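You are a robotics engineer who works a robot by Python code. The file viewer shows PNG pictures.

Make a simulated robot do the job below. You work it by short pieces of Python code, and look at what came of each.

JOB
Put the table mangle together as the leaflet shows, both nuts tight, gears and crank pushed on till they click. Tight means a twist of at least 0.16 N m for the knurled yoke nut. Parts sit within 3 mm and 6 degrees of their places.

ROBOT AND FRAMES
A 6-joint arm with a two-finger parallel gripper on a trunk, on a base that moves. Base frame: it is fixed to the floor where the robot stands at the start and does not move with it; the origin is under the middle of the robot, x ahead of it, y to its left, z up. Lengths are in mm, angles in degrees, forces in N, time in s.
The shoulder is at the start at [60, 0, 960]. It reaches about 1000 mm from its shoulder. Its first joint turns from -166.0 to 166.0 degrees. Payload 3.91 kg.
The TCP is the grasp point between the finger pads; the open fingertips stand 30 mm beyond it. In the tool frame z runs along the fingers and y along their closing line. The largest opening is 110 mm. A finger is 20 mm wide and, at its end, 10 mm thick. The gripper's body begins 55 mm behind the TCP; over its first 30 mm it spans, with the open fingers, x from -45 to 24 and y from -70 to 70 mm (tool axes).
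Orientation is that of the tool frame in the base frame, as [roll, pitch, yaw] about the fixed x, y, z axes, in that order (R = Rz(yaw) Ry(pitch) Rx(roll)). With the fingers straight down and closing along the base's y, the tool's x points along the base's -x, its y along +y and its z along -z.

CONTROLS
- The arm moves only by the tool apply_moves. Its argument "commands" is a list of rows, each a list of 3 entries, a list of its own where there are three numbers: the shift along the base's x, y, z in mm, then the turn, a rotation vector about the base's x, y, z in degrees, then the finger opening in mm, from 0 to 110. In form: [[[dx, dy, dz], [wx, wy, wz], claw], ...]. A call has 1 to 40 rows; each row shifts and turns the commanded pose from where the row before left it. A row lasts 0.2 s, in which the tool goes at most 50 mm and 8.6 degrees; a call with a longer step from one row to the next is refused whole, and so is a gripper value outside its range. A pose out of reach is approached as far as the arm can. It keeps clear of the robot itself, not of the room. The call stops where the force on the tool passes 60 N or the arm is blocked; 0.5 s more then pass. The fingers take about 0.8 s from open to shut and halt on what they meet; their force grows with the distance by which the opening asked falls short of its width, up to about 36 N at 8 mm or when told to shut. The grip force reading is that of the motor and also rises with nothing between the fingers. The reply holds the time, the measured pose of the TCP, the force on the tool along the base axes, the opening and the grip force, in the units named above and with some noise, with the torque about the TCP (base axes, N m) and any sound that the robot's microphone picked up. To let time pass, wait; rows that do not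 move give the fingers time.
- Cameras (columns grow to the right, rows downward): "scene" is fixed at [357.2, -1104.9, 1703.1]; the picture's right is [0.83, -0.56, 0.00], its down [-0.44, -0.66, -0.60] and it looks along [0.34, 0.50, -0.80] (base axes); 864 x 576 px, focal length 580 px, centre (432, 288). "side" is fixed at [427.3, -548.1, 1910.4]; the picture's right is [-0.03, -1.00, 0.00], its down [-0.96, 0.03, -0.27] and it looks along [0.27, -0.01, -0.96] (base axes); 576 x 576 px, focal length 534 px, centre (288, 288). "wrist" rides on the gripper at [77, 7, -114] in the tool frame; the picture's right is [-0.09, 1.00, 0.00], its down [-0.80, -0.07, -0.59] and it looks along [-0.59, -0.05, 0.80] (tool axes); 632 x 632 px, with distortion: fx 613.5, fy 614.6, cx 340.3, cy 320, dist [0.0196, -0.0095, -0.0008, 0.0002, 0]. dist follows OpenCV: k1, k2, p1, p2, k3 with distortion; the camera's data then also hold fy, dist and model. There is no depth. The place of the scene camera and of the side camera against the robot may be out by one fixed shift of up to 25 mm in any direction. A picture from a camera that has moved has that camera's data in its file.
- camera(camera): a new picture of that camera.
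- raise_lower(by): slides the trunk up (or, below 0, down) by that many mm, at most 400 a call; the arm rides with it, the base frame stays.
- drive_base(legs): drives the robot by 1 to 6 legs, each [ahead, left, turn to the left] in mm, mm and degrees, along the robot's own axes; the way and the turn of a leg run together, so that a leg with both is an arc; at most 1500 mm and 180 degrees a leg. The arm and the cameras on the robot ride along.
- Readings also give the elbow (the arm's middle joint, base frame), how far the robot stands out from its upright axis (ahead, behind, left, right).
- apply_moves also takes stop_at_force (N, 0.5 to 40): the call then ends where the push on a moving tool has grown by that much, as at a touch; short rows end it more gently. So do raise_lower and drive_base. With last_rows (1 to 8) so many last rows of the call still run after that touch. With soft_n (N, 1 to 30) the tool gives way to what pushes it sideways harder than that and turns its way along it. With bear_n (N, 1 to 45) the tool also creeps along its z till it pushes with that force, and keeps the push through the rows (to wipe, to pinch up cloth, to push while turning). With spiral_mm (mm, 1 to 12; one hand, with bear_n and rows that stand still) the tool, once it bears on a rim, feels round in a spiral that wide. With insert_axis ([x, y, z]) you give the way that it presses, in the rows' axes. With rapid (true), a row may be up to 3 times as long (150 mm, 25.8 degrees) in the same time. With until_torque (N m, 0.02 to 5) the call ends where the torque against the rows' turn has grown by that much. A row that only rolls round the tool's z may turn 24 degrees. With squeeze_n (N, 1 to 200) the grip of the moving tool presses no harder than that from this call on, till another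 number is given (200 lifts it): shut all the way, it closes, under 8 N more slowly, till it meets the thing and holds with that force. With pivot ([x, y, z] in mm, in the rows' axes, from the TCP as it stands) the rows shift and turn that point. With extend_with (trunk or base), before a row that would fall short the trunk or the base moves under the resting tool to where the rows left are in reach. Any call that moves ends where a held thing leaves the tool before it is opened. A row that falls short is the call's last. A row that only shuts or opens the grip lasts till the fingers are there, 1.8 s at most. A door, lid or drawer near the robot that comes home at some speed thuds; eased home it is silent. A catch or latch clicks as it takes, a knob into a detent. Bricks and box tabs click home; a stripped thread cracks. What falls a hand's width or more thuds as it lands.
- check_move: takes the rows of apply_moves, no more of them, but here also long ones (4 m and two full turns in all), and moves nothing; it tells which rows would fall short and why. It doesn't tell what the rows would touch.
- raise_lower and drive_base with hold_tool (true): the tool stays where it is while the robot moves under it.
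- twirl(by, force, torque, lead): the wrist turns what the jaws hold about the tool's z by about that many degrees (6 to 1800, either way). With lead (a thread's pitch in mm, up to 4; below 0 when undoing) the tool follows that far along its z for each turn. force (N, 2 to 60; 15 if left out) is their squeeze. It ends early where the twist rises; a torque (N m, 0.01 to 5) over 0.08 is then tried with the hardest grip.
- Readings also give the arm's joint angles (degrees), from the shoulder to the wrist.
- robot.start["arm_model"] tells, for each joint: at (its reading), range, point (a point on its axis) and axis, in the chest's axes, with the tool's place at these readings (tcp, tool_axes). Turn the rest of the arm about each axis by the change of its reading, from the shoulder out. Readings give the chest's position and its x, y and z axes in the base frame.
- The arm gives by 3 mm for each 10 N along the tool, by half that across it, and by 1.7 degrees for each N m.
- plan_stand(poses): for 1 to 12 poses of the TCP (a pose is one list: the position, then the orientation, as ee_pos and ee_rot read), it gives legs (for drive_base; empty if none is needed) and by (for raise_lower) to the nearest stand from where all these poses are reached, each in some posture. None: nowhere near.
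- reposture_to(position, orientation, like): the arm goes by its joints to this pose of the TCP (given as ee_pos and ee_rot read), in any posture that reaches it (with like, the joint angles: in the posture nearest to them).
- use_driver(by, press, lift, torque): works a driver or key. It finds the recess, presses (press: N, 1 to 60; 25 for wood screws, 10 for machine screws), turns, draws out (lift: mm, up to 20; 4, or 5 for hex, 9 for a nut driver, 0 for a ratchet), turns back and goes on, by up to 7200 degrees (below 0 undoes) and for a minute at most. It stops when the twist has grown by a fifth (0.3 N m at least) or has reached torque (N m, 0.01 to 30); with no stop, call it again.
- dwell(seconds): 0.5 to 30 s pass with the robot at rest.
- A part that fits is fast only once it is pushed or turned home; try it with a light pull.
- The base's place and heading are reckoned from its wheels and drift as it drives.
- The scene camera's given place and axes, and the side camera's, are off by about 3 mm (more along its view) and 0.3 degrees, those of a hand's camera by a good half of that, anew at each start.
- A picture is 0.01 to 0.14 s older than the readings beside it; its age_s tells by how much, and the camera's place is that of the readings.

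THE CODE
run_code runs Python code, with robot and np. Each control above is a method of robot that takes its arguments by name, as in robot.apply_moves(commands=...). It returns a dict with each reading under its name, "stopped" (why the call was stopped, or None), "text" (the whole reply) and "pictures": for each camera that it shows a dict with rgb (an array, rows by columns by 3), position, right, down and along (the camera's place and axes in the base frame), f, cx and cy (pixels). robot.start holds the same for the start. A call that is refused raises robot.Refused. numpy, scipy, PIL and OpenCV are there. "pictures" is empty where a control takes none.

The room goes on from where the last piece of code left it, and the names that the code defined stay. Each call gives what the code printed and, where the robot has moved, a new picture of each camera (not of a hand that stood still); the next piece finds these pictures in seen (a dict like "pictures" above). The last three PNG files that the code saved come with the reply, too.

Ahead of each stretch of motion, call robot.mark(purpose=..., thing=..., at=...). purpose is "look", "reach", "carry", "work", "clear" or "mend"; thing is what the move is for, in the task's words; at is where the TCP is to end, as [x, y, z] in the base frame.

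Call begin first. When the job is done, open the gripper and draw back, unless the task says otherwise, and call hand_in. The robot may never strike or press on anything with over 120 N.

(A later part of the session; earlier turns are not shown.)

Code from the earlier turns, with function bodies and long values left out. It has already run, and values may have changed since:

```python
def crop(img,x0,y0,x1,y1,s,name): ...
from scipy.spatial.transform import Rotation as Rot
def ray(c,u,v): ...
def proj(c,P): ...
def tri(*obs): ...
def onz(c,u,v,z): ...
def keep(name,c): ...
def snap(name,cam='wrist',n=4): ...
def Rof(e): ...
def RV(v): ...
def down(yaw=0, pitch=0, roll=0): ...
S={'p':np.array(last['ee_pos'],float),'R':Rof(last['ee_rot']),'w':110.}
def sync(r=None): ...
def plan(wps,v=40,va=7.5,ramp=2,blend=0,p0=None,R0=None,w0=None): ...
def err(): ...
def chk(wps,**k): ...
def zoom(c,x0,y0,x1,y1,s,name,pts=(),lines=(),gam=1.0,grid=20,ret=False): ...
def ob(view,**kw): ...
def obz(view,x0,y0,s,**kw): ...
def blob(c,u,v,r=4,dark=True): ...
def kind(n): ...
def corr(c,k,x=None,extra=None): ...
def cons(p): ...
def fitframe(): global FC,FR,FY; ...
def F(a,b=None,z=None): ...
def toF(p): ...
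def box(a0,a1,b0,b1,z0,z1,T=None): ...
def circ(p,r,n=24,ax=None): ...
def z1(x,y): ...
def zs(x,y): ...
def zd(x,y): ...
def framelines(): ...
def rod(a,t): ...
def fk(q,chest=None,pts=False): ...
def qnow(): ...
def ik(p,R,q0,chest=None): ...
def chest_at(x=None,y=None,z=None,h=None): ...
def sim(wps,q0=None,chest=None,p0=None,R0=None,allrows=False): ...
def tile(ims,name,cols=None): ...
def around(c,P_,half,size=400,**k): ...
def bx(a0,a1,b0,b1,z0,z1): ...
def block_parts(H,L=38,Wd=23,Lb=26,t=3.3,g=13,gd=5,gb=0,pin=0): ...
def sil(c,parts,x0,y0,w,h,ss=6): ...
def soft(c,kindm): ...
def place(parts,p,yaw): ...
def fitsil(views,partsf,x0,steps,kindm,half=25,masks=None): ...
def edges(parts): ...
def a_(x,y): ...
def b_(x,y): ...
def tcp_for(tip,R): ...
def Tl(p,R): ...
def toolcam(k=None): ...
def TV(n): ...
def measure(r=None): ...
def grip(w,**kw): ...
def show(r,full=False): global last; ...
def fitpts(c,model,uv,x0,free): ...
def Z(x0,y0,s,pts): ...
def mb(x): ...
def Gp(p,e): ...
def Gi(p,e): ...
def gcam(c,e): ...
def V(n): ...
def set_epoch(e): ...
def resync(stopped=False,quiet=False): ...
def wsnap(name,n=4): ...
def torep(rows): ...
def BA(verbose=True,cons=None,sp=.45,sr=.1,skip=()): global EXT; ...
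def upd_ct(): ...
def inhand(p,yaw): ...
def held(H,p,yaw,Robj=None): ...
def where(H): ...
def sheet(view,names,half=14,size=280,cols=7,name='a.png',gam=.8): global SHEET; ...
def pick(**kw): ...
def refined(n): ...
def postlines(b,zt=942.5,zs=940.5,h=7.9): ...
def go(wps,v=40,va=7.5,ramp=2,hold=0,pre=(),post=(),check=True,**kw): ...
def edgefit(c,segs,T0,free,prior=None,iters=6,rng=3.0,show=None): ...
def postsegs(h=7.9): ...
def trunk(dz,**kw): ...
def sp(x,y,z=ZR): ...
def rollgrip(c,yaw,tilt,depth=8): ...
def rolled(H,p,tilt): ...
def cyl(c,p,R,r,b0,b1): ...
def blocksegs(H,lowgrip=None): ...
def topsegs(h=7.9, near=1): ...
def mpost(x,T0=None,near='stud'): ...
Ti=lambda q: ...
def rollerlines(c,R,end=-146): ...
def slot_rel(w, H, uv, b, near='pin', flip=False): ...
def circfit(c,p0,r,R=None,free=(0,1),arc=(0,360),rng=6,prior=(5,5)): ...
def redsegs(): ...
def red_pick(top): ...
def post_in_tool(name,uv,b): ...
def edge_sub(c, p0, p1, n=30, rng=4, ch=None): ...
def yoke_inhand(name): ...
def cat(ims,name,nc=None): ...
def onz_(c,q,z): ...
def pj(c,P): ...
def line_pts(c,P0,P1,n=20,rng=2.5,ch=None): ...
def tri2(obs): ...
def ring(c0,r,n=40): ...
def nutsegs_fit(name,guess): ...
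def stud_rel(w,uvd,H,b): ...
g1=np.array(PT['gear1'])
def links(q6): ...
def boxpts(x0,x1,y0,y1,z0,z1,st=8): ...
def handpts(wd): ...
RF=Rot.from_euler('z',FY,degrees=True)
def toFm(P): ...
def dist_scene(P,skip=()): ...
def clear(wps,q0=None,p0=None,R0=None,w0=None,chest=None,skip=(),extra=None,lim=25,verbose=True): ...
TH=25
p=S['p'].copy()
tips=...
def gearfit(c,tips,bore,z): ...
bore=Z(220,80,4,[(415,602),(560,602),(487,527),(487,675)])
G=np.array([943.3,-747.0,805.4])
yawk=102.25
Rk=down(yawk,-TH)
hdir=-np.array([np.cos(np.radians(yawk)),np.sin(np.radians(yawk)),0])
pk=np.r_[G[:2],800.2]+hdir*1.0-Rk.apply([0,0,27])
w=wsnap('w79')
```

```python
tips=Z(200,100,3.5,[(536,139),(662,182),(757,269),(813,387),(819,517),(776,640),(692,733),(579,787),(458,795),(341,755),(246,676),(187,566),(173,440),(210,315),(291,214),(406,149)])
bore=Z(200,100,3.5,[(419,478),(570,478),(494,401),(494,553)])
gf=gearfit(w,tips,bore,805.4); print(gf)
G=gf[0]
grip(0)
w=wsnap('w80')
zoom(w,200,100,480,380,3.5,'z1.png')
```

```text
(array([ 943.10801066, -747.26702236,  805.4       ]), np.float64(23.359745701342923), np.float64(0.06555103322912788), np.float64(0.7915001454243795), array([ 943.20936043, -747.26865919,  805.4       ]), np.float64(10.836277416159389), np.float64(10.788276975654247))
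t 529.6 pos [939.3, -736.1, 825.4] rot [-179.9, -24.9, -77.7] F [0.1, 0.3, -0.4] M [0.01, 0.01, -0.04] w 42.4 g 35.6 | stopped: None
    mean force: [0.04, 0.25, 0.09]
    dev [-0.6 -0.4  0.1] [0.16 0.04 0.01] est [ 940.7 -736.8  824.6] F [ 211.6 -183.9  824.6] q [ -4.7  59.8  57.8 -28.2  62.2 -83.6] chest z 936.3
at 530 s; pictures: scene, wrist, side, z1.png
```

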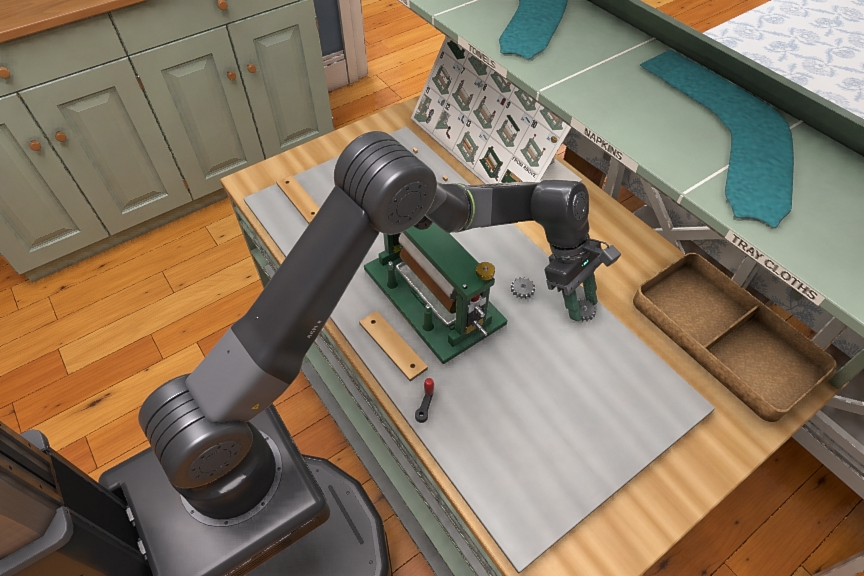

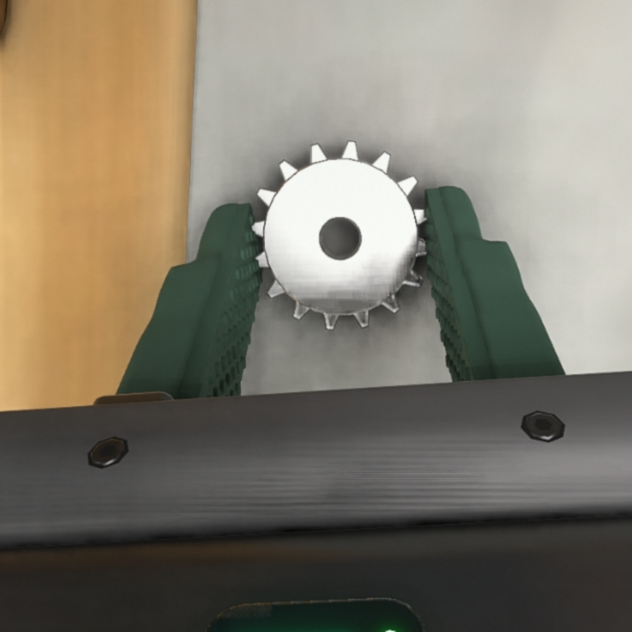

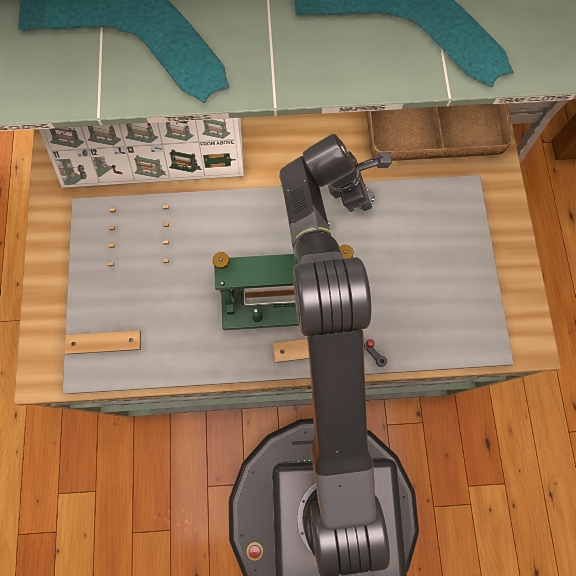

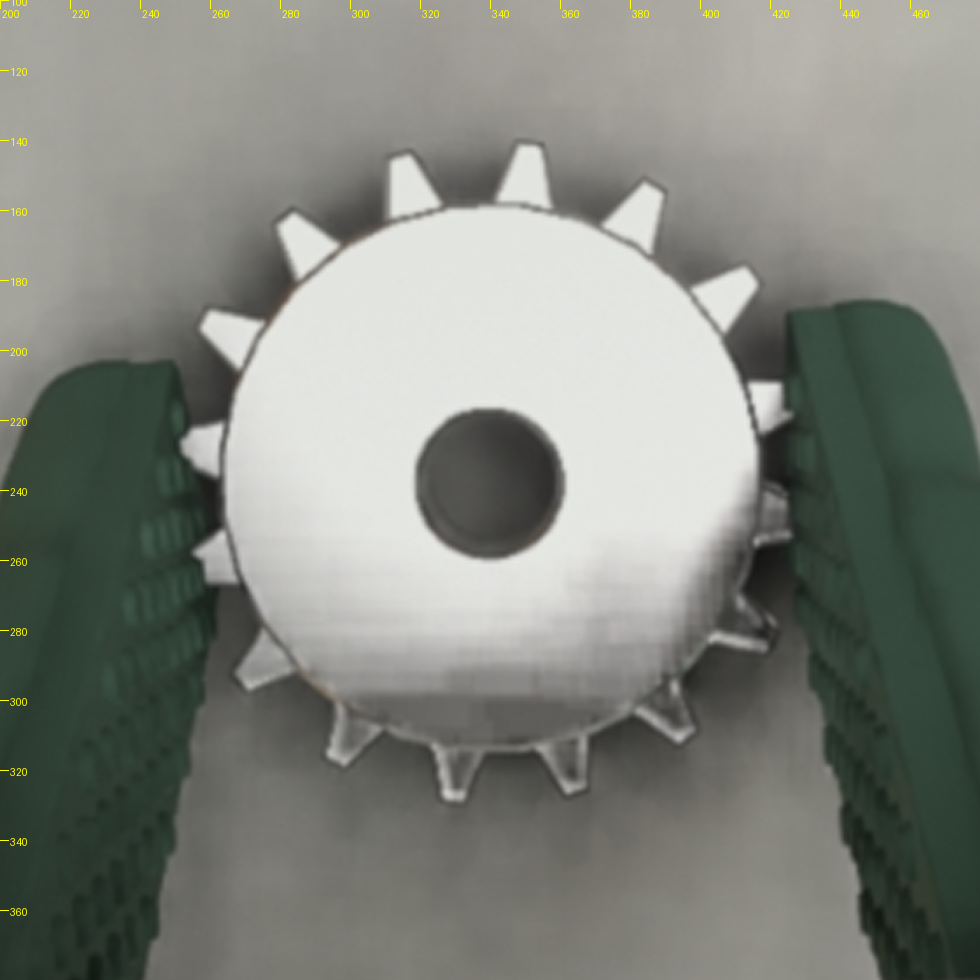

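```python
def hold_pose(P,Ro):  # object pose in the tool frame
    return (S['tR'].inv().apply(P-S['tp']), S['tR'].inv()*Ro)
def hand_for(H,P,Ro):
    R=Ro*H[1].inv(); return P-R.apply(H[0]),R
def obj_now(H): return S['tp']+S['tR'].apply(H[0]), S['tR']*H[1]
Gt=onz_(w,(340.0,238.0),805.4)
HG=hold_pose(Gt,Rot.from_euler('z',yawk+180,degrees=True)); print(Gt,HG[0],HG[1].as_euler('xyz',degrees=True))
av=RF.apply([1,0,0]); bv=RF.apply([0,1,0]); zv=np.array([0,0,1.])
def Rgear(roll=0): return Rot.from_rotvec(bv*roll,degrees=True)*Rot.from_matrix(np.c_[-zv,av,-bv])
pq,Rq=hand_for(HG,F(0.8,-179,857),Rgear()); print(pq,(Rq*down(FY+90,65).inv()).as_rotvec(degrees=True))
p=S['p'].copy()
wp=[(p+[0,0,20],None,None,12),(np.array([885,-765,858.]),down(97,-8),None),(np.array([800,-790,875.]),down(93,35),None),(pq+[14,-22,6],down(92,61),None),(pq,Rq,None,10)]
gp=np.array([HG[0]+HG[1].apply([24*np.cos(a),24*np.sin(a),z]) for a in np.linspace(0,6.28,16) for z in (0,-13)])
clear(wp,w0=43,extra=gp,lim=30)
robot.mark(purpose="carry",thing="gear 1",at=[float(x) for x in pq.round()])
r=go(wp,v=36,hold=2)
w=wsnap('w81')
print(toF(obj_now(HG)[0]))
zoom(w,200,100,480,380,3.5,'z1.png')
```

```text
[ 943.1055303  -747.32294082  805.4       ] [ 1.68932904 -0.08115238 21.95996969] [-179.99601055  -24.96530244   -0.0066293 ]
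[ 730.43959986 -758.11198151  867.80012247] [0.0344784  0.00716025 0.0011896 ]
  held-mat 11 row 0/27 at [ 941. -737.  836.]
  tip-mat 12 row 0/27 at [ 941. -737.  836.]
  cam-mat 24 row 26/27 at [ 730. -758.  868.]
  q end [  28.   52.   71.   53.   98. -133.] min [  -5.   49.   57.  -28.   63. -133.] max [ 28.  59.  71.  53.  98. -84.] min|J6| 63 maxstep 4.2
t 533.9 pos [729.7, -758.3, 870.6] rot [179.7, 65.1, -88.5] F [-0.9, 0.5, -0.5] M [0.01, -0.02, 0.02] w 42.6 g 36.2 | stopped: None
    mean force: [0.11, 0.53, -0.94]
    dev [-0.1 -0.8  1.9] [-0.02  0.11 -0.14] est [ 730.4 -758.5  868.9] F [   0.7 -198.6  868.9] q [  27.9   52.1   71.3   53.    97.8 -132.5] chest z 935.5
[   0.75780079 -179.42141557  858.06290176]
at 534 s; pictures: scene, wrist, side, z1.png
```

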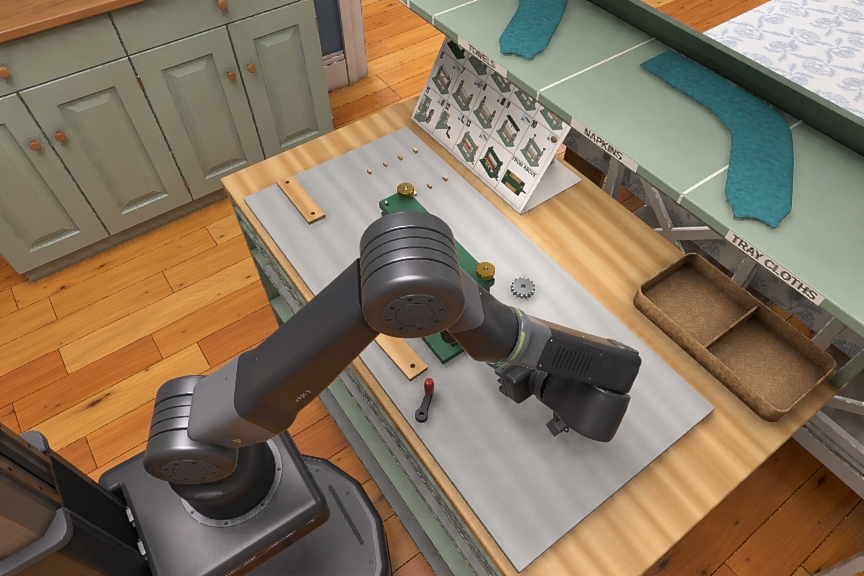

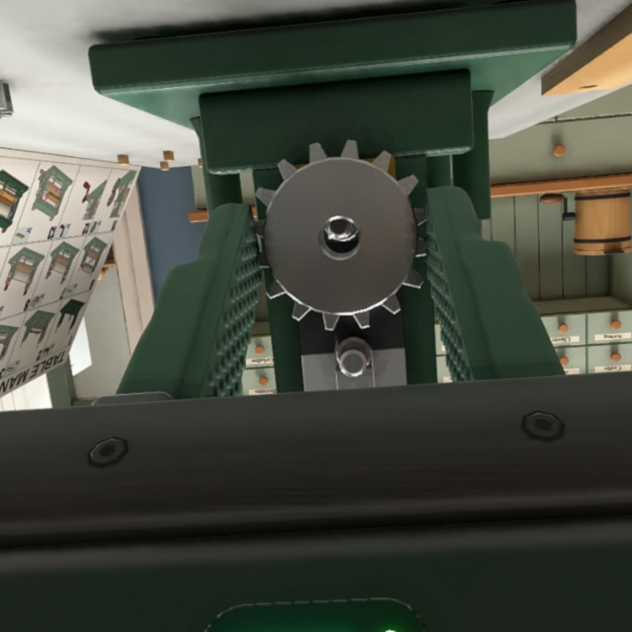

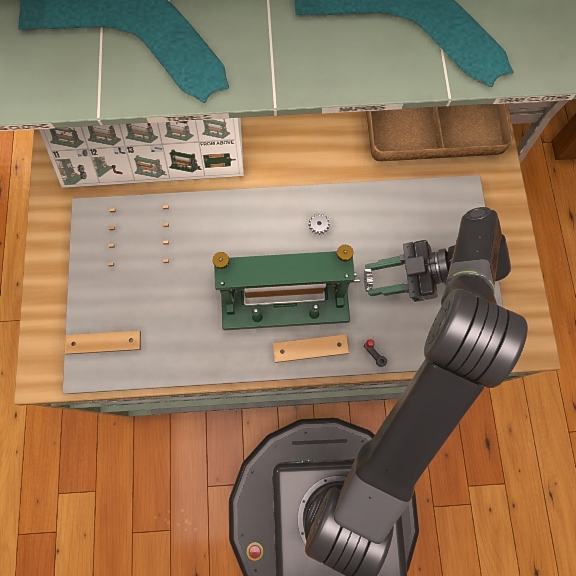

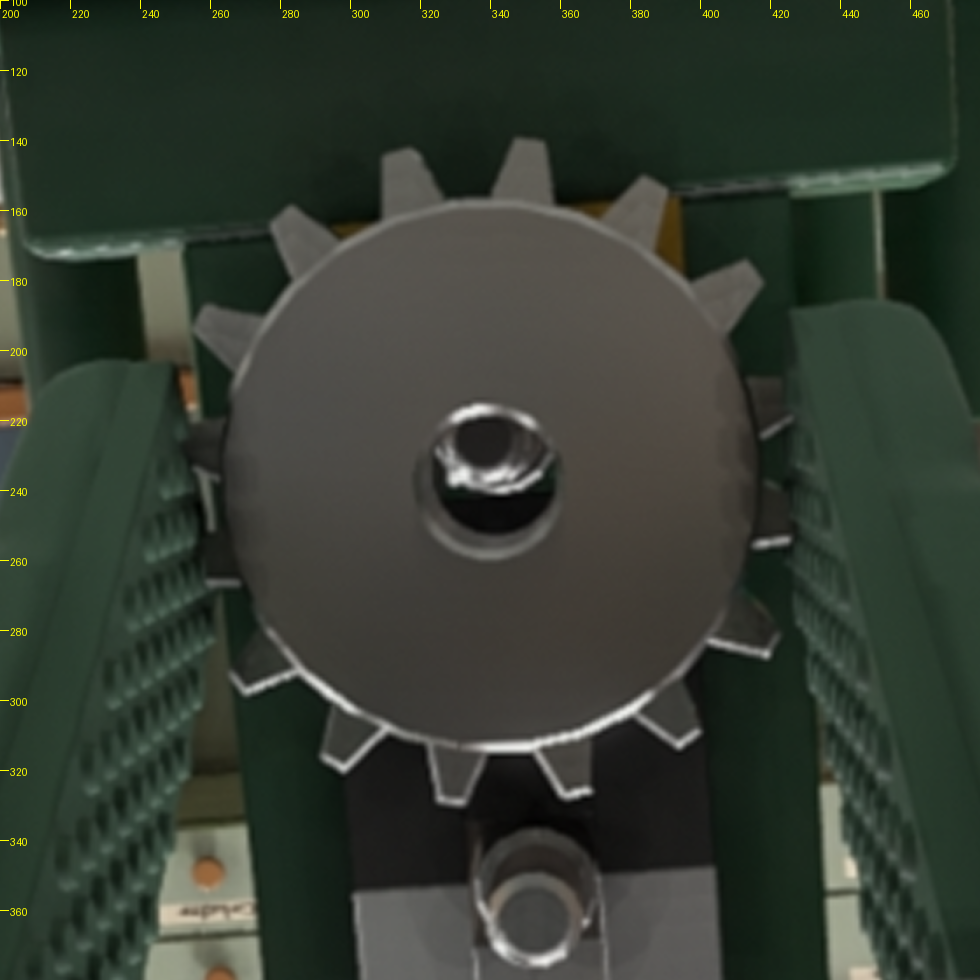

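```python
def onb(c,q,b):
    o,d=ray(c,*q); o=toFm(o[None])[0]; d=RF.inv().apply(d); return o+d*(b-o[1])/d[1]
P,Ro=obj_now(HG); Pf=toF(P); axf=RF.inv().apply(Ro.apply([0,0,-1])); print('gear',Pf,axf)
print('bore top',onb(w,(339.6,237.8),Pf[1]))
print('lower tip',onb(w,(338.0,226.3),-158)); print('upper tip',onb(w,(352.3,362.8),-144.3))
# frame features for the angle check
for q in [(90,46),(576,-1),(201,94),(470,69),(301.5,355),(404.5,347.5)]:
    print(q,onb(w,q,-134 if q[0] in(90,576) else (-122.75 if q[0] in (201,470) else -126.3)).round(1))
zoom(w,305,200,375,270,12,'z1.png',gam=0.6)
zoom(w,290,310,420,390,7,'z2.png',gam=0.6)
```

```text
gear [   0.75780079 -179.42141557  858.06290176] [ 0.00172134  0.99999851 -0.00014172]
bore top [   0.84774782 -179.42141557  857.9881793 ]
lower tip [   2.07952454 -158.          856.10400037]
upper tip [   1.75126067 -144.3         900.24112996]
(90, 46) [  75.3 -134.   796.4]
(576, -1) [ -72.3 -134.   796.9]
(201, 94) [  45.4 -122.8  811.3]
(470, 69) [ -42.6 -122.8  811.4]
(301.5, 355) [  20.2 -126.3  901.1]
(404.5, 347.5) [ -16.  -126.3  901. ]
at 534 s; pictures: z1.png, z2.png
```

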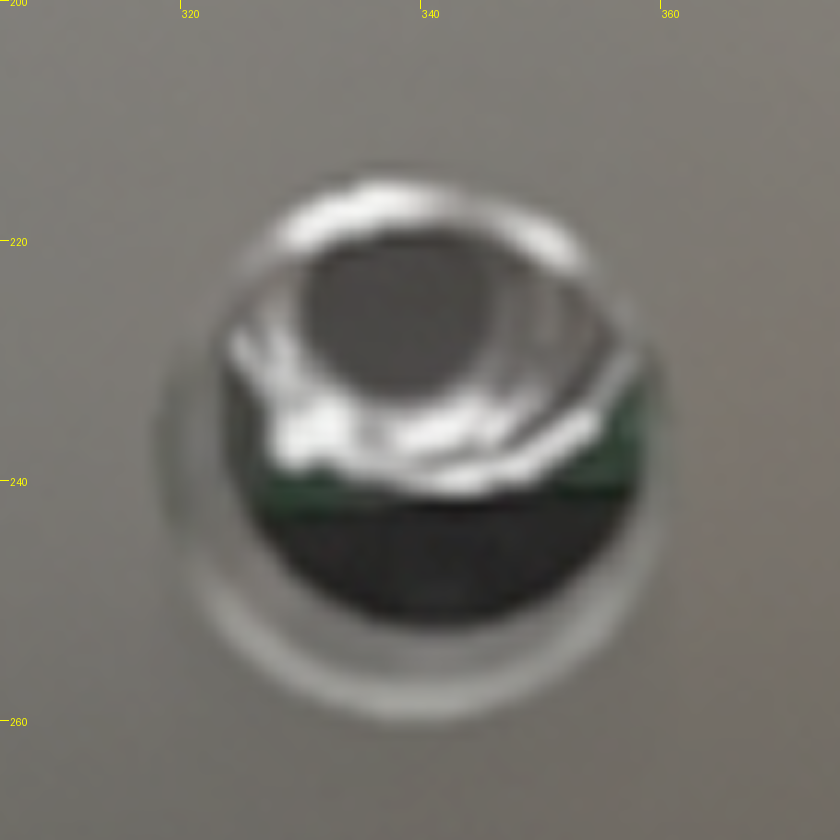

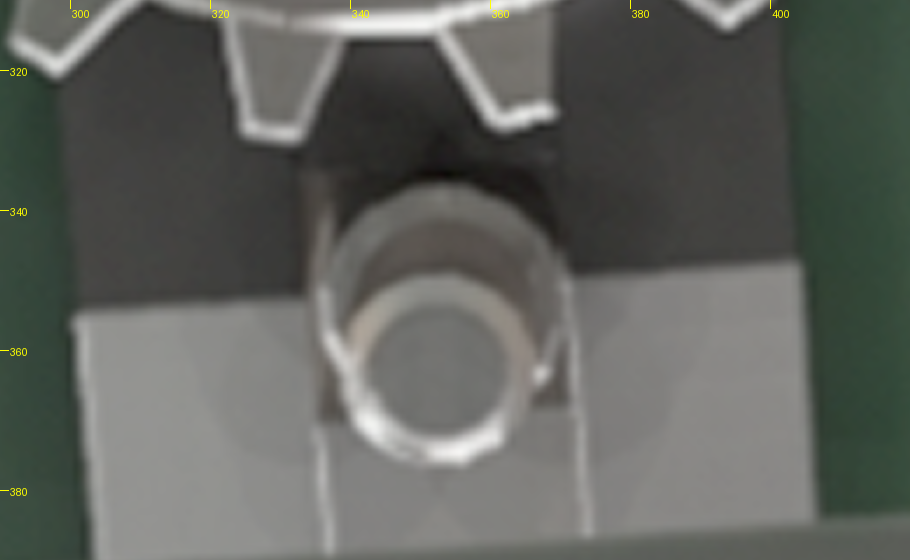

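```python
p0=S['p'].copy(); d=av*1.15+zv*(-2.0)
r=go([(p0+d+bv*4,None,None,2.5),(p0+d+bv*18,None,None,4)],ramp=0,hold=2,stop_at_force=8)
w=wsnap('w82')
P,Ro=obj_now(HG); Pf=toF(P); print('gear',Pf)
zoom(w,305,200,375,270,12,'z1.png',gam=0.6)
```

```text
t 535.7 pos [730.8, -738.5, 865.2] rot [179.7, 65.1, -88.5] F [0.6, -0.8, -0.2] M [0.0, 0.0, 0.02] w 42.6 g 36.1 | stopped: None
    mean force: [0.06, 0.2, -0.82]
    dev [ 1.   0.8 -1. ] [ 0.02  0.08 -0.09] est [ 731.5 -739.8  865.7] F [   2.4 -180.   865.7] q [  26.1   51.6   72.9   53.9   95.9 -132.6] chest z 935.5
gear [   2.50105225 -160.7759288   854.91963517]
at 536 s; pictures: scene, wrist, side, z1.png
```

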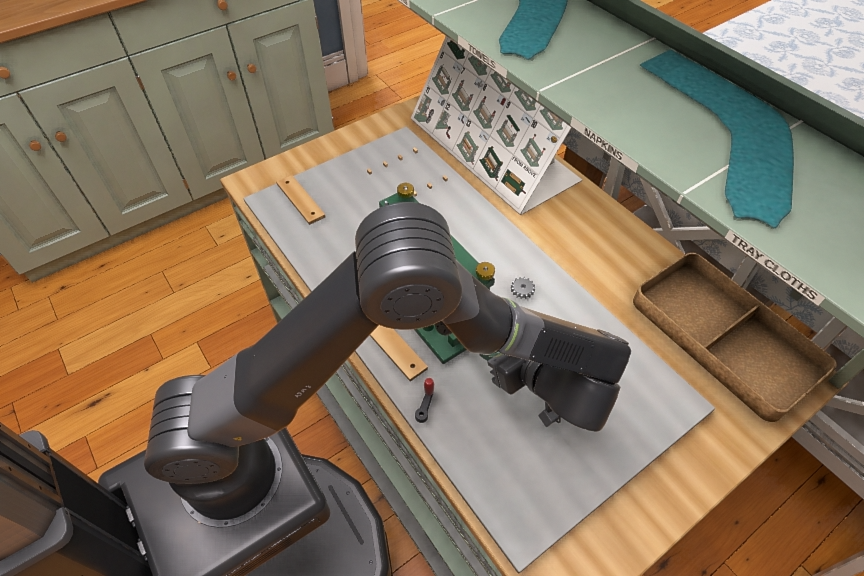

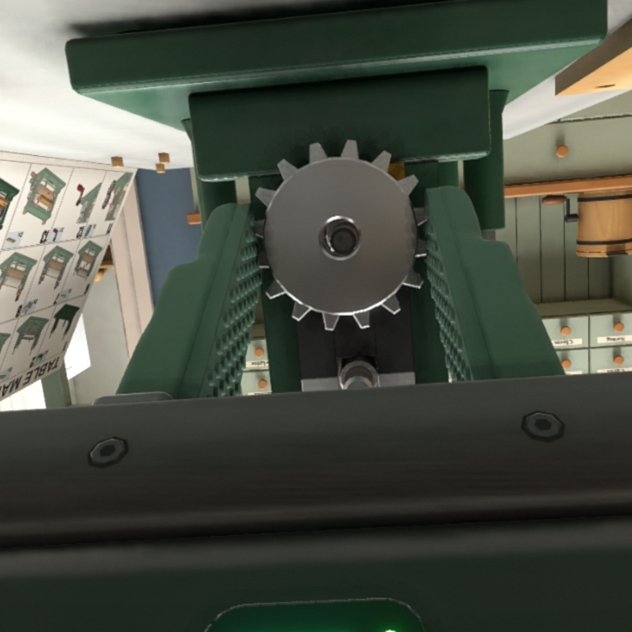

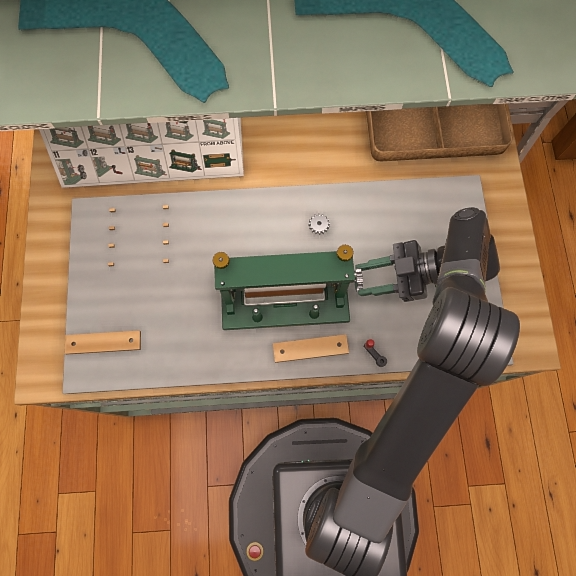

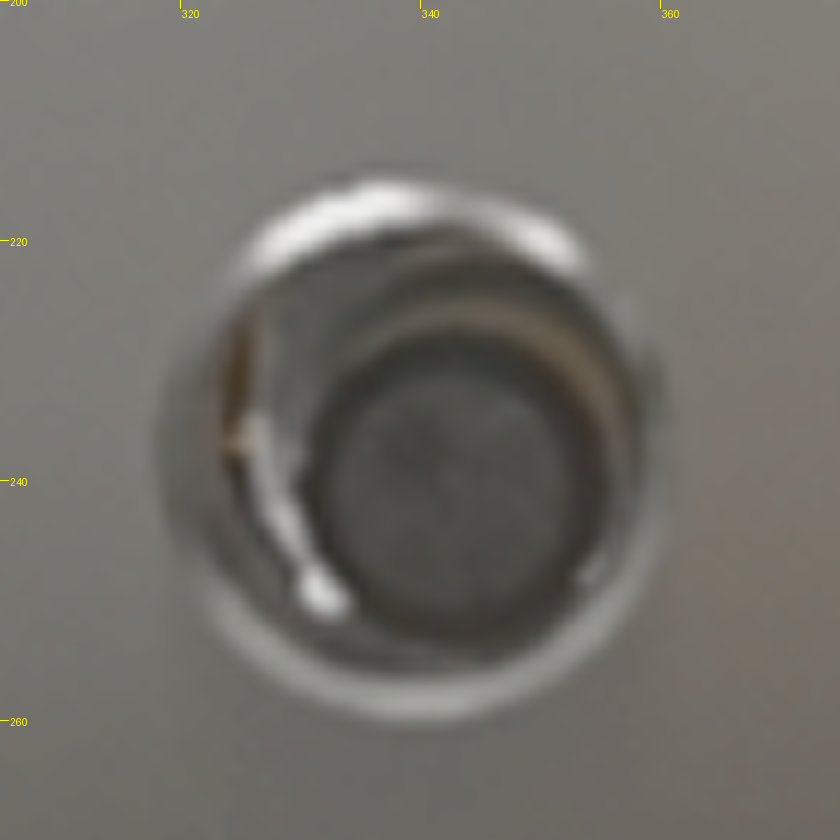

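```python
robot.mark(purpose="work",thing="gear 1",at=[float(x) for x in (S['p']+bv*17.5).round()])
p0=S['p'].copy(); d=av*(-0.55)+zv*(0.8)
r=go([(p0+d+bv*1.5,None,None,1.5),(p0+d+bv*27,None,None,2)],ramp=0,stop_at_force=25)
print(r['text'])
w=wsnap('w83')
P,Ro=obj_now(HG); Pf=toF(P); print('gear',Pf)
zoom(w,240,130,440,340,4.5,'z1.png',gam=0.7)
```

```text
t 538.8 pos [728.7, -720.1, 867.1] rot [179.3, 64.5, -89.0] F [-1.3, -17.2, -2.2] M [-0.23, 0.08, 0.02] w 42.6 g 35.5 | stopped: None
    heard: snap
    dev [ 0.5 -7.7  0.4] [-0.53  0.24 -0.22] est [ 730.3 -720.8  867.3] F [   1.8 -160.9  867.3] q [  24.1   50.3   75.    54.6   93.7 -132.2] chest z 936.0
t: 538.8
ee_pos: [728.7, -720.1, 867.1]
ee_rot: [179.3, 64.5, -89.0]
wrist_force: [-1.3, -17.2, -2.2]
moment: [-0.23, 0.08, 0.02]
width: 42.6
grasp_force: 35.5
joint angles: [24.1, 50.3, 0.0, 75.0, 54.6, 93.7, -132.2]
elbow: [534.0, -772.7, 1252.1]
joints allow a turn about the tool's z of: [300.0, -40.0]
trunk travel left (down, up): [-351.0, 189.0]
robot x, y, heading: [200.4, -654.9, 0.5]
stands out: [623.0, 280.0, 280.0, 310.0]
chest position: [202.2, -656.6, 936.0]
chest axes: [[1.0, 0.0087, -0.0014], [-0.0087, 1.0, 0.0025], [0.0014, -0.0025, 1.0]]
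heard: snap
gear [   1.94001532 -141.76689245  856.29335083]
at 539 s; pictures: scene, wrist, side, z1.png
```

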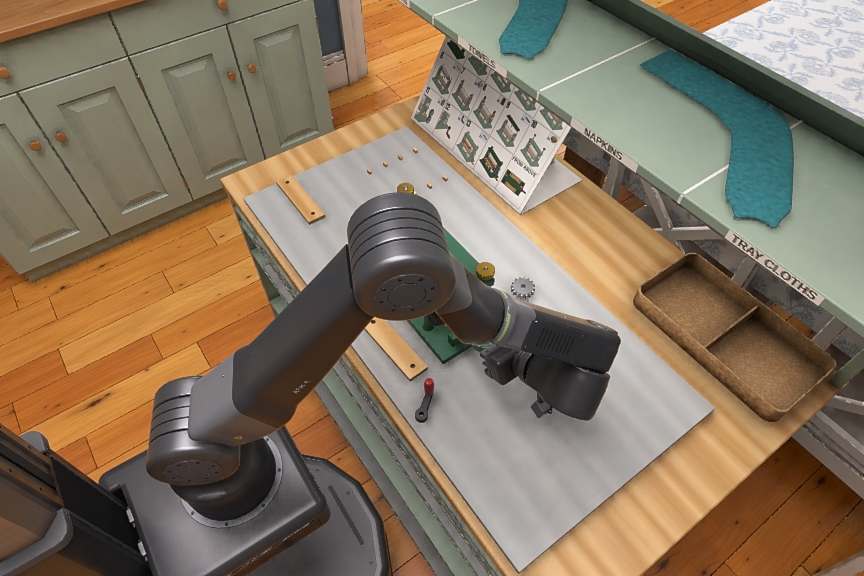

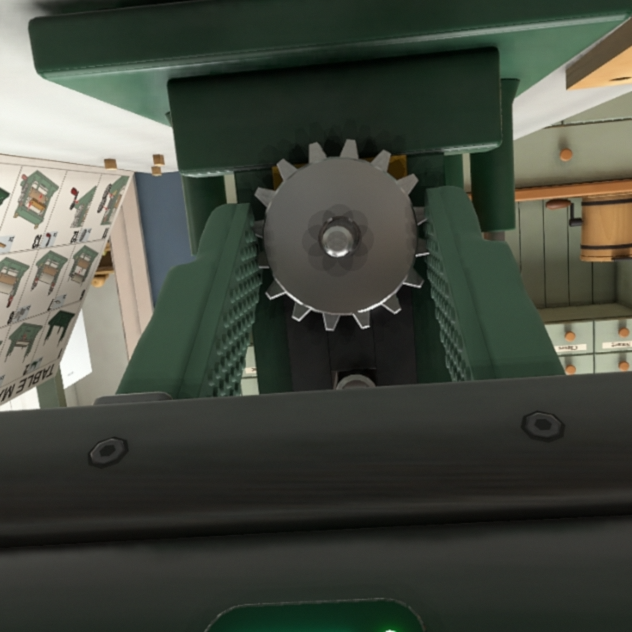

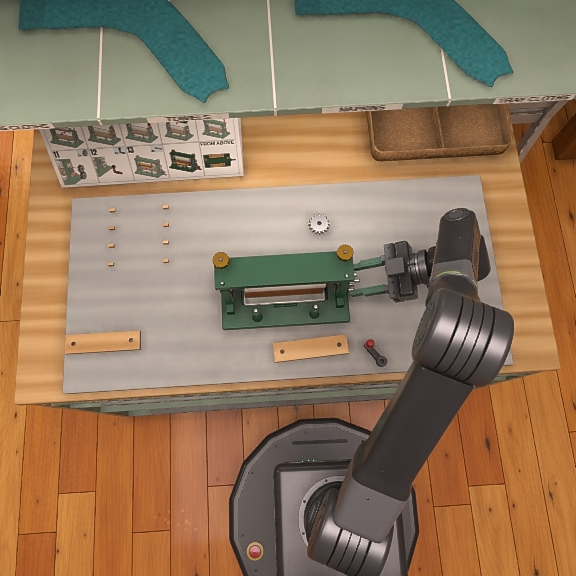

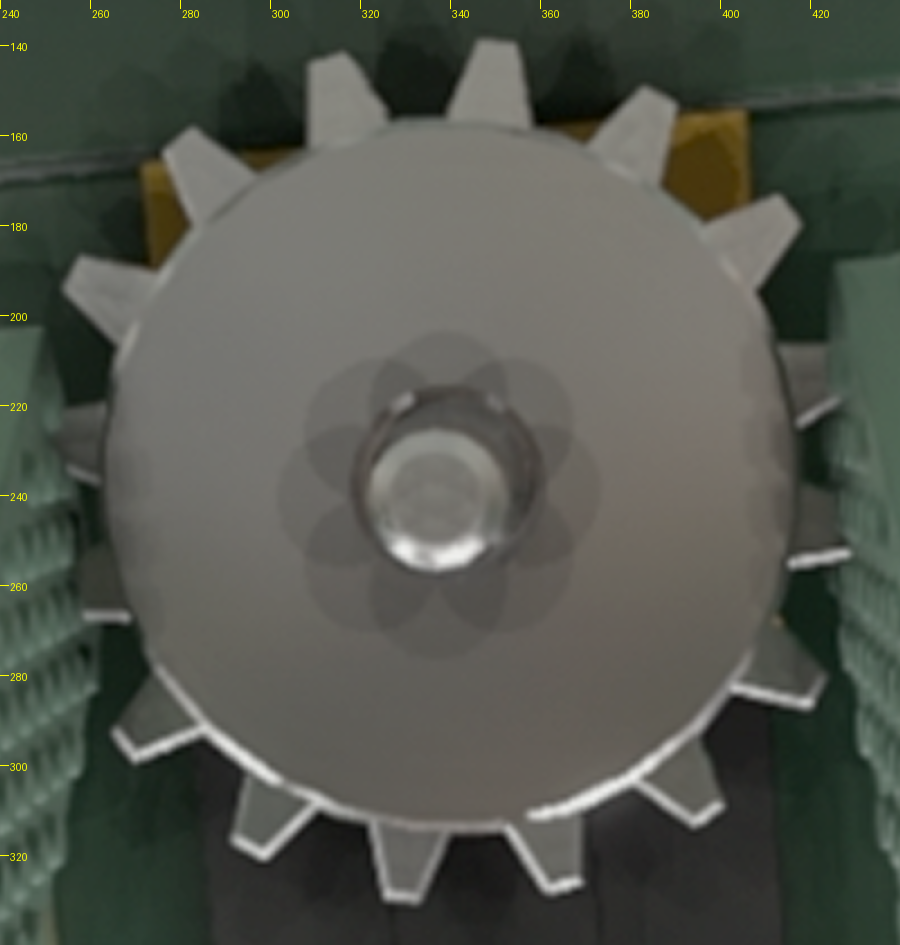

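```python
p0=S['p'].copy()
r=go([(p0-bv*10.3,None,None,3)],ramp=0,hold=2)
P,Ro=obj_now(HG); print(toF(P))
w=wsnap('w84')
zoom(w,240,130,440,340,4.5,'z1.png',gam=0.7)
```

```text
t 540.1 pos [728.9, -720.4, 866.8] rot [179.5, 65.2, -88.7] F [-4.0, 4.0, 3.7] M [0.11, 0.02, 0.04] w 42.5 g 35.6 | stopped: None
    mean force: [-2.73, 4.36, 2.65]
    dev [-0.3  9.7 -1.3] [ 0.67 -0.05  0.22] est [ 730.3 -721.4  865.9] F [   1.8 -161.5  865.9] q [  24.6   50.9   74.4   54.9   94.7 -132.5] chest z 936.6
[   1.87527245 -142.24958952  855.17864156]
at 540 s; pictures: scene, wrist, side, z1.png
```

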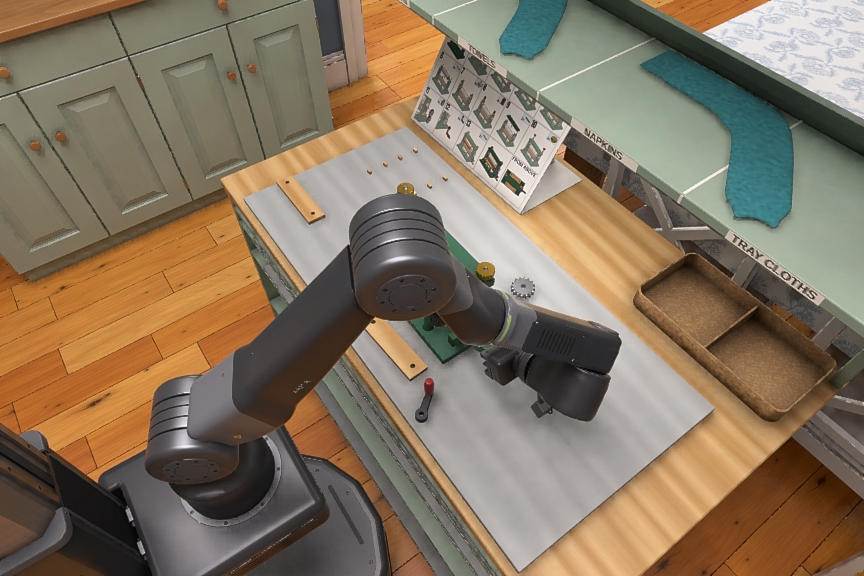

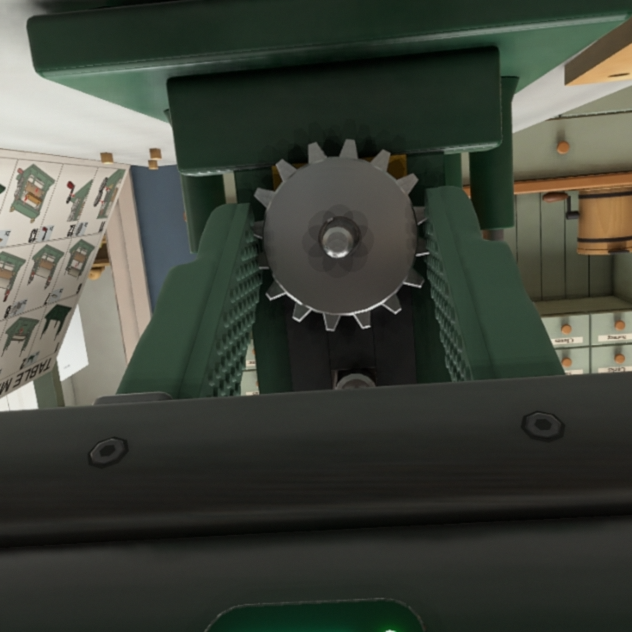

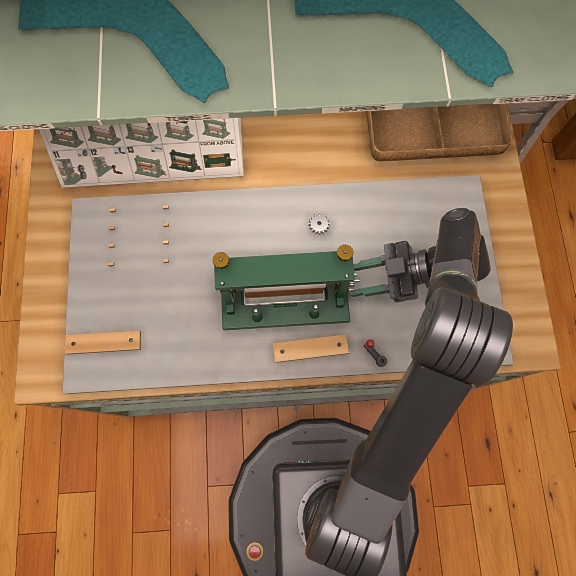

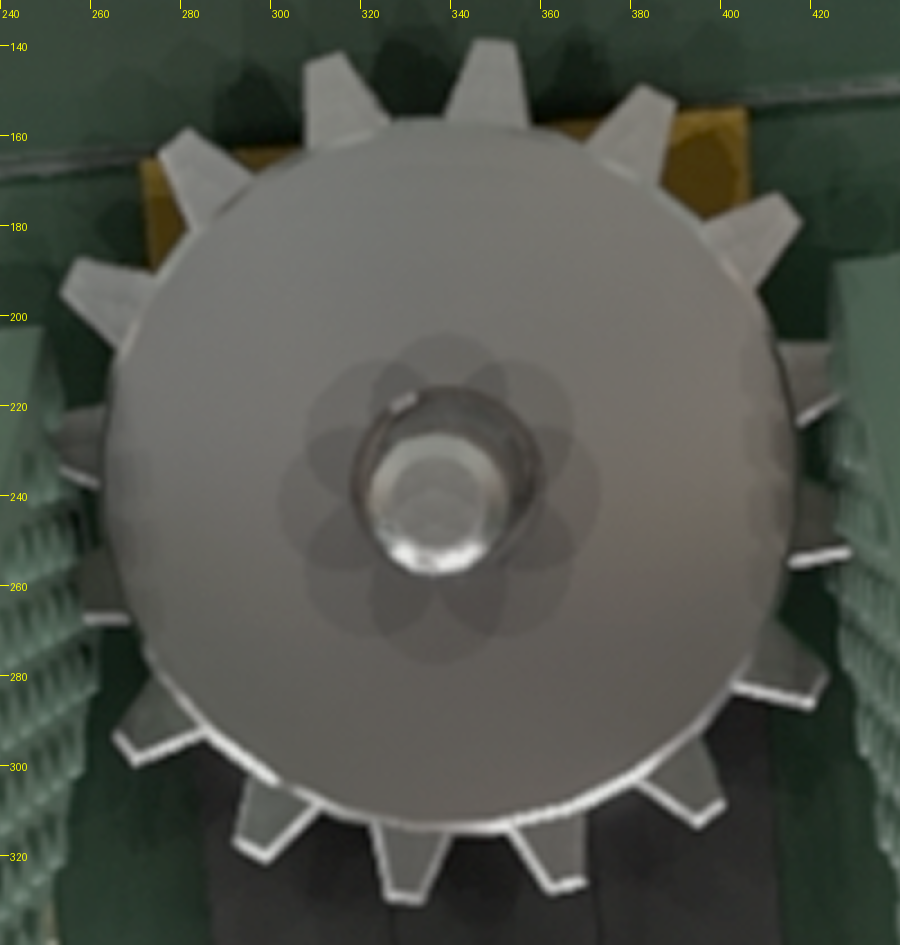

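```python
robot.mark(purpose="clear",thing="gear 1",at=[float(x) for x in (S['p']-bv*35).round()])
grip(60); resync(True)
w=wsnap('w85')
p=S['p'].copy(); R0=S['R']
Rk=down(92,-TH)
pk=np.r_[g1[:2]+[1.5,0],800.2]-Rk.apply([0,0,27])
wp=[(p-bv*22+[0,0,3],None,62,14),(np.array([752,-778,878.]),down(92,57),66),(np.array([812,-780,878.]),down(92,32),68),(np.array([868,-715,866.]),down(92,-6),68),(pk+[0,0,30],Rk,68,20)]
clear(wp,w0=60,lim=30)
robot.mark(purpose="reach",thing="gear 2",at=[float(x) for x in pk.round()])
r=go(wp,v=36,hold=2)
w=wsnap('w86')
zoom(w,220,100,460,340,4,'z1.png')
zoom(V('w85'),240,130,440,340,4.5,'z2.png',gam=0.7)
```

```text
t 541.8 pos [729.0, -720.6, 867.2] rot [179.2, 65.3, -88.8] F [0.1, 0.0, -0.5] M [-0.03, 0.03, -0.01] w 60.4 g 0.0 | stopped: None
    mean force: [-0.44, 0.22, -0.79]
    dev [ 0.1 -0.2  0.4] [0.08 0.12 0.08] est [ 730.4 -721.5  866.2] F [   1.9 -161.6  866.2] q [  24.5   50.8   74.5   54.9   94.7 -132.4] chest z 935.1
    dev [ 0.1 -0.1  0.2] [0.04 0.06 0.04] est [ 730.4 -721.6  866.4] F [   1.9 -161.7  866.4] q [  24.5   50.8   74.5   54.9   94.7 -132.4] chest z 935.1
  tip-colR 18 row 0/25 at [ 731. -735.  868.]
  cam-mat 24 row 0/25 at [ 731. -735.  868.]
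  tip-postR 28 row 0/25 at [ 731. -735.  868.]
  q end [-15.  53.  65. -26.  70. -66.] min [ -15.   47.   62.  -26.   66. -132.] max [ 27.  53.  73.  54.  97. -66.] min|J6| 66 maxstep 4.8
t 546.2 pos [879.5, -632.2, 854.8] rot [-179.8, -25.1, -87.7] F [0.1, 0.4, 0.0] M [0.05, 0.0, 0.02] w 67.5 g 0.1 | stopped: None
    mean force: [0.01, 0.36, 0.12]
    dev [ 0.3 -1.7  0.6] [-0.07 -0.15  0.32] est [ 880.3 -632.4  855. ] F [154.7 -77.5 855. ] q [-14.8  53.2  65.5 -26.2  69.3 -65.7] chest z 934.8
at 546 s; pictures: scene, wrist, side, z1.png, z2.png
```

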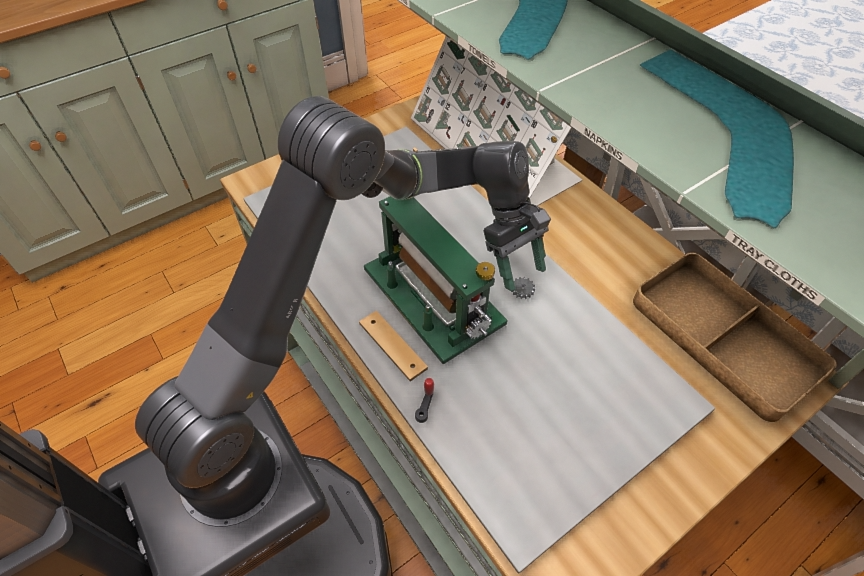

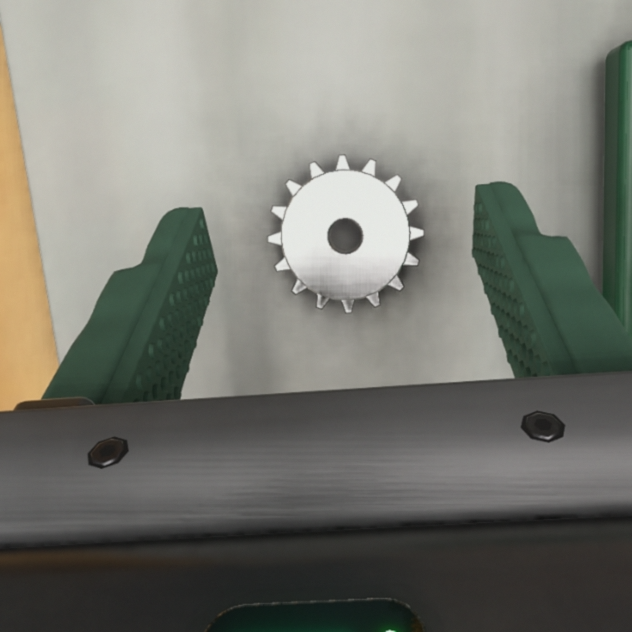

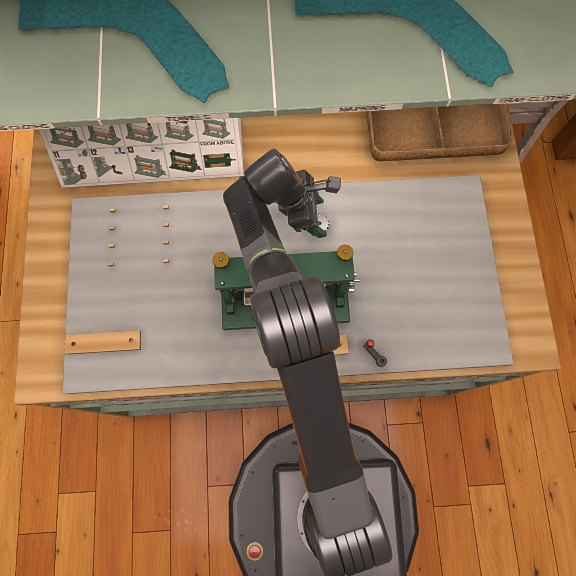

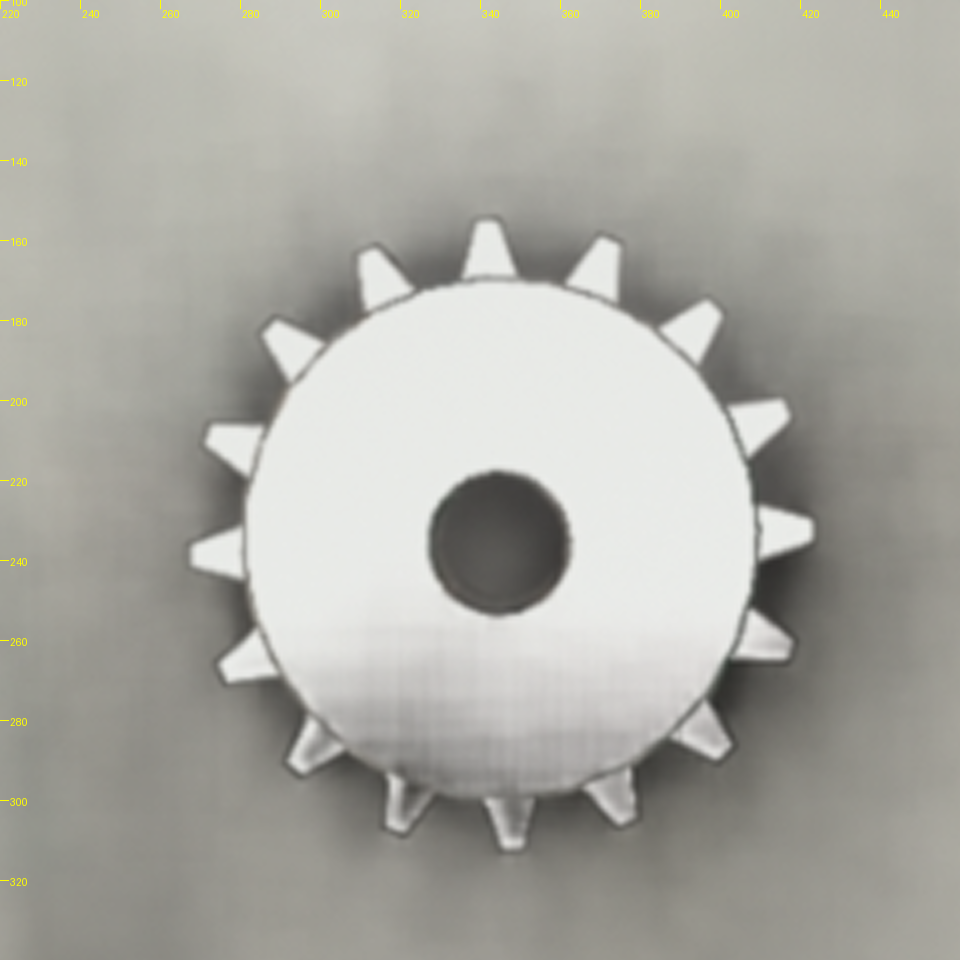

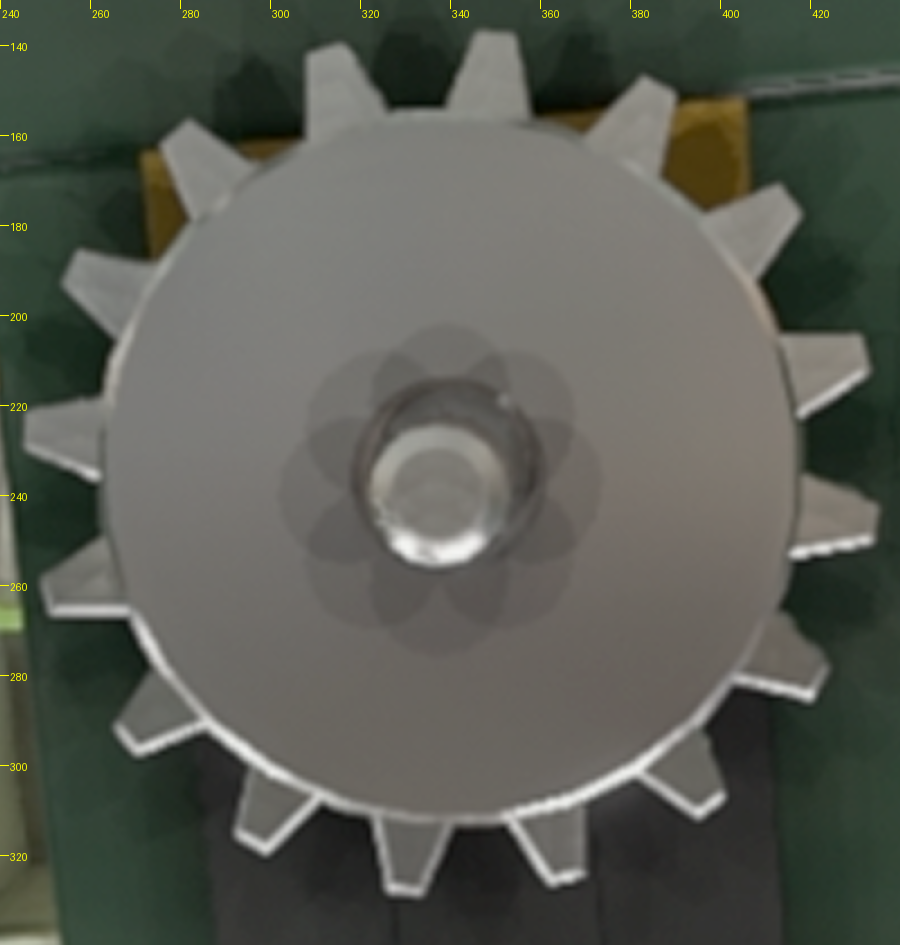

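```python
tips=Z(220,100,4,[(488,217),(613,238),(716,306),(788,406),(814,530),(793,652),(725,752),(628,824),(512,851),(394,832),(294,768),(222,673),(190,557),(208,433),(269,324),(366,248)])
bore=Z(220,100,4,[(428,542),(572,542),(500,470),(500,616)])
gf=gearfit(w,tips,bore,805.4); print(gf)
G=gf[4]*0.5+gf[0]*0.5; ph=gf[3]
cands=[90+ph+11.25,90+ph-11.25]; yawk=min(cands,key=lambda y:abs(y-92)); print(cands,yawk)
Rk=down(yawk,-TH); hdir=-np.array([np.cos(np.radians(yawk)),np.sin(np.radians(yawk)),0])
pk=np.r_[G[:2],800.2]+hdir*1.0-Rk.apply([0,0,27])
wp=[(pk+[0,0,9],Rk,62,10),(pk,Rk,58,5)]
clear(wp,w0=68,lim=30)
r=go(wp,ramp=1,va=5,hold=1,stop_at_force=8)
grip(0)
w=wsnap('w87')
zoom(w,200,100,480,380,3.5,'z1.png')
```

```text
(array([ 880.67987298, -641.91624181,  805.4       ]), np.float64(23.45064971808648), np.float64(0.09115865816256168), np.float64(-0.011245115213209316), array([ 880.71292915, -641.89820382,  805.4       ]), np.float64(10.814653085617893), np.float64(10.848512878639632))
[np.float64(101.23875488478679), np.float64(78.73875488478679)] 101.23875488478679
  tip-mat 1 row 4/5 at [ 879. -632.  825.]
  wrist-yoke 19 row 4/5 at [ 879. -632.  825.]
  fore-yoke 22 row 4/5 at [ 879. -632.  825.]
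  finger-mat 23 row 4/5 at [ 879. -632.  825.]
  fore-nutL 25 row 4/5 at [ 879. -632.  825.]
  q end [-15.  54.  70. -29.  61. -71.] min [-15.  53.  67. -29.  61. -71.] max [-15.  54.  70. -27.  67. -68.] min|J6| 61 maxstep 2.7
t 548.1 pos [874.8, -631.3, 823.2] rot [-180.0, -24.9, -78.6] F [0.4, -0.2, -0.6] M [-0.01, -0.01, -0.01] w 58.5 g 0.0 | stopped: None
    dev [-2.3 -0.8 -1.2] [0.1  0.02 0.08] est [ 877.4 -632.1  824. ] F [151.8 -77.1 824. ] q [-14.9  53.7  70.8 -28.8  60.6 -70.3] chest z 934.8
t 549.3 pos [874.9, -631.3, 824.6] rot [-179.6, -25.3, -78.9] F [1.1, 0.1, 2.0] M [0.02, -0.01, 0.02] w 42.3 g 35.8 | stopped: None
    mean force: [0.7, -0.22, 0.85]
    dev [-1.8  0.   0.2] [-0.23 -0.35 -0.05] est [ 876.9 -631.9  824.4] F [151.3 -77.  824.4] q [-15.1  53.7  70.9 -29.2  60.5 -69.8] chest z 934.8
at 549 s; pictures: scene, wrist, side, z1.png
```

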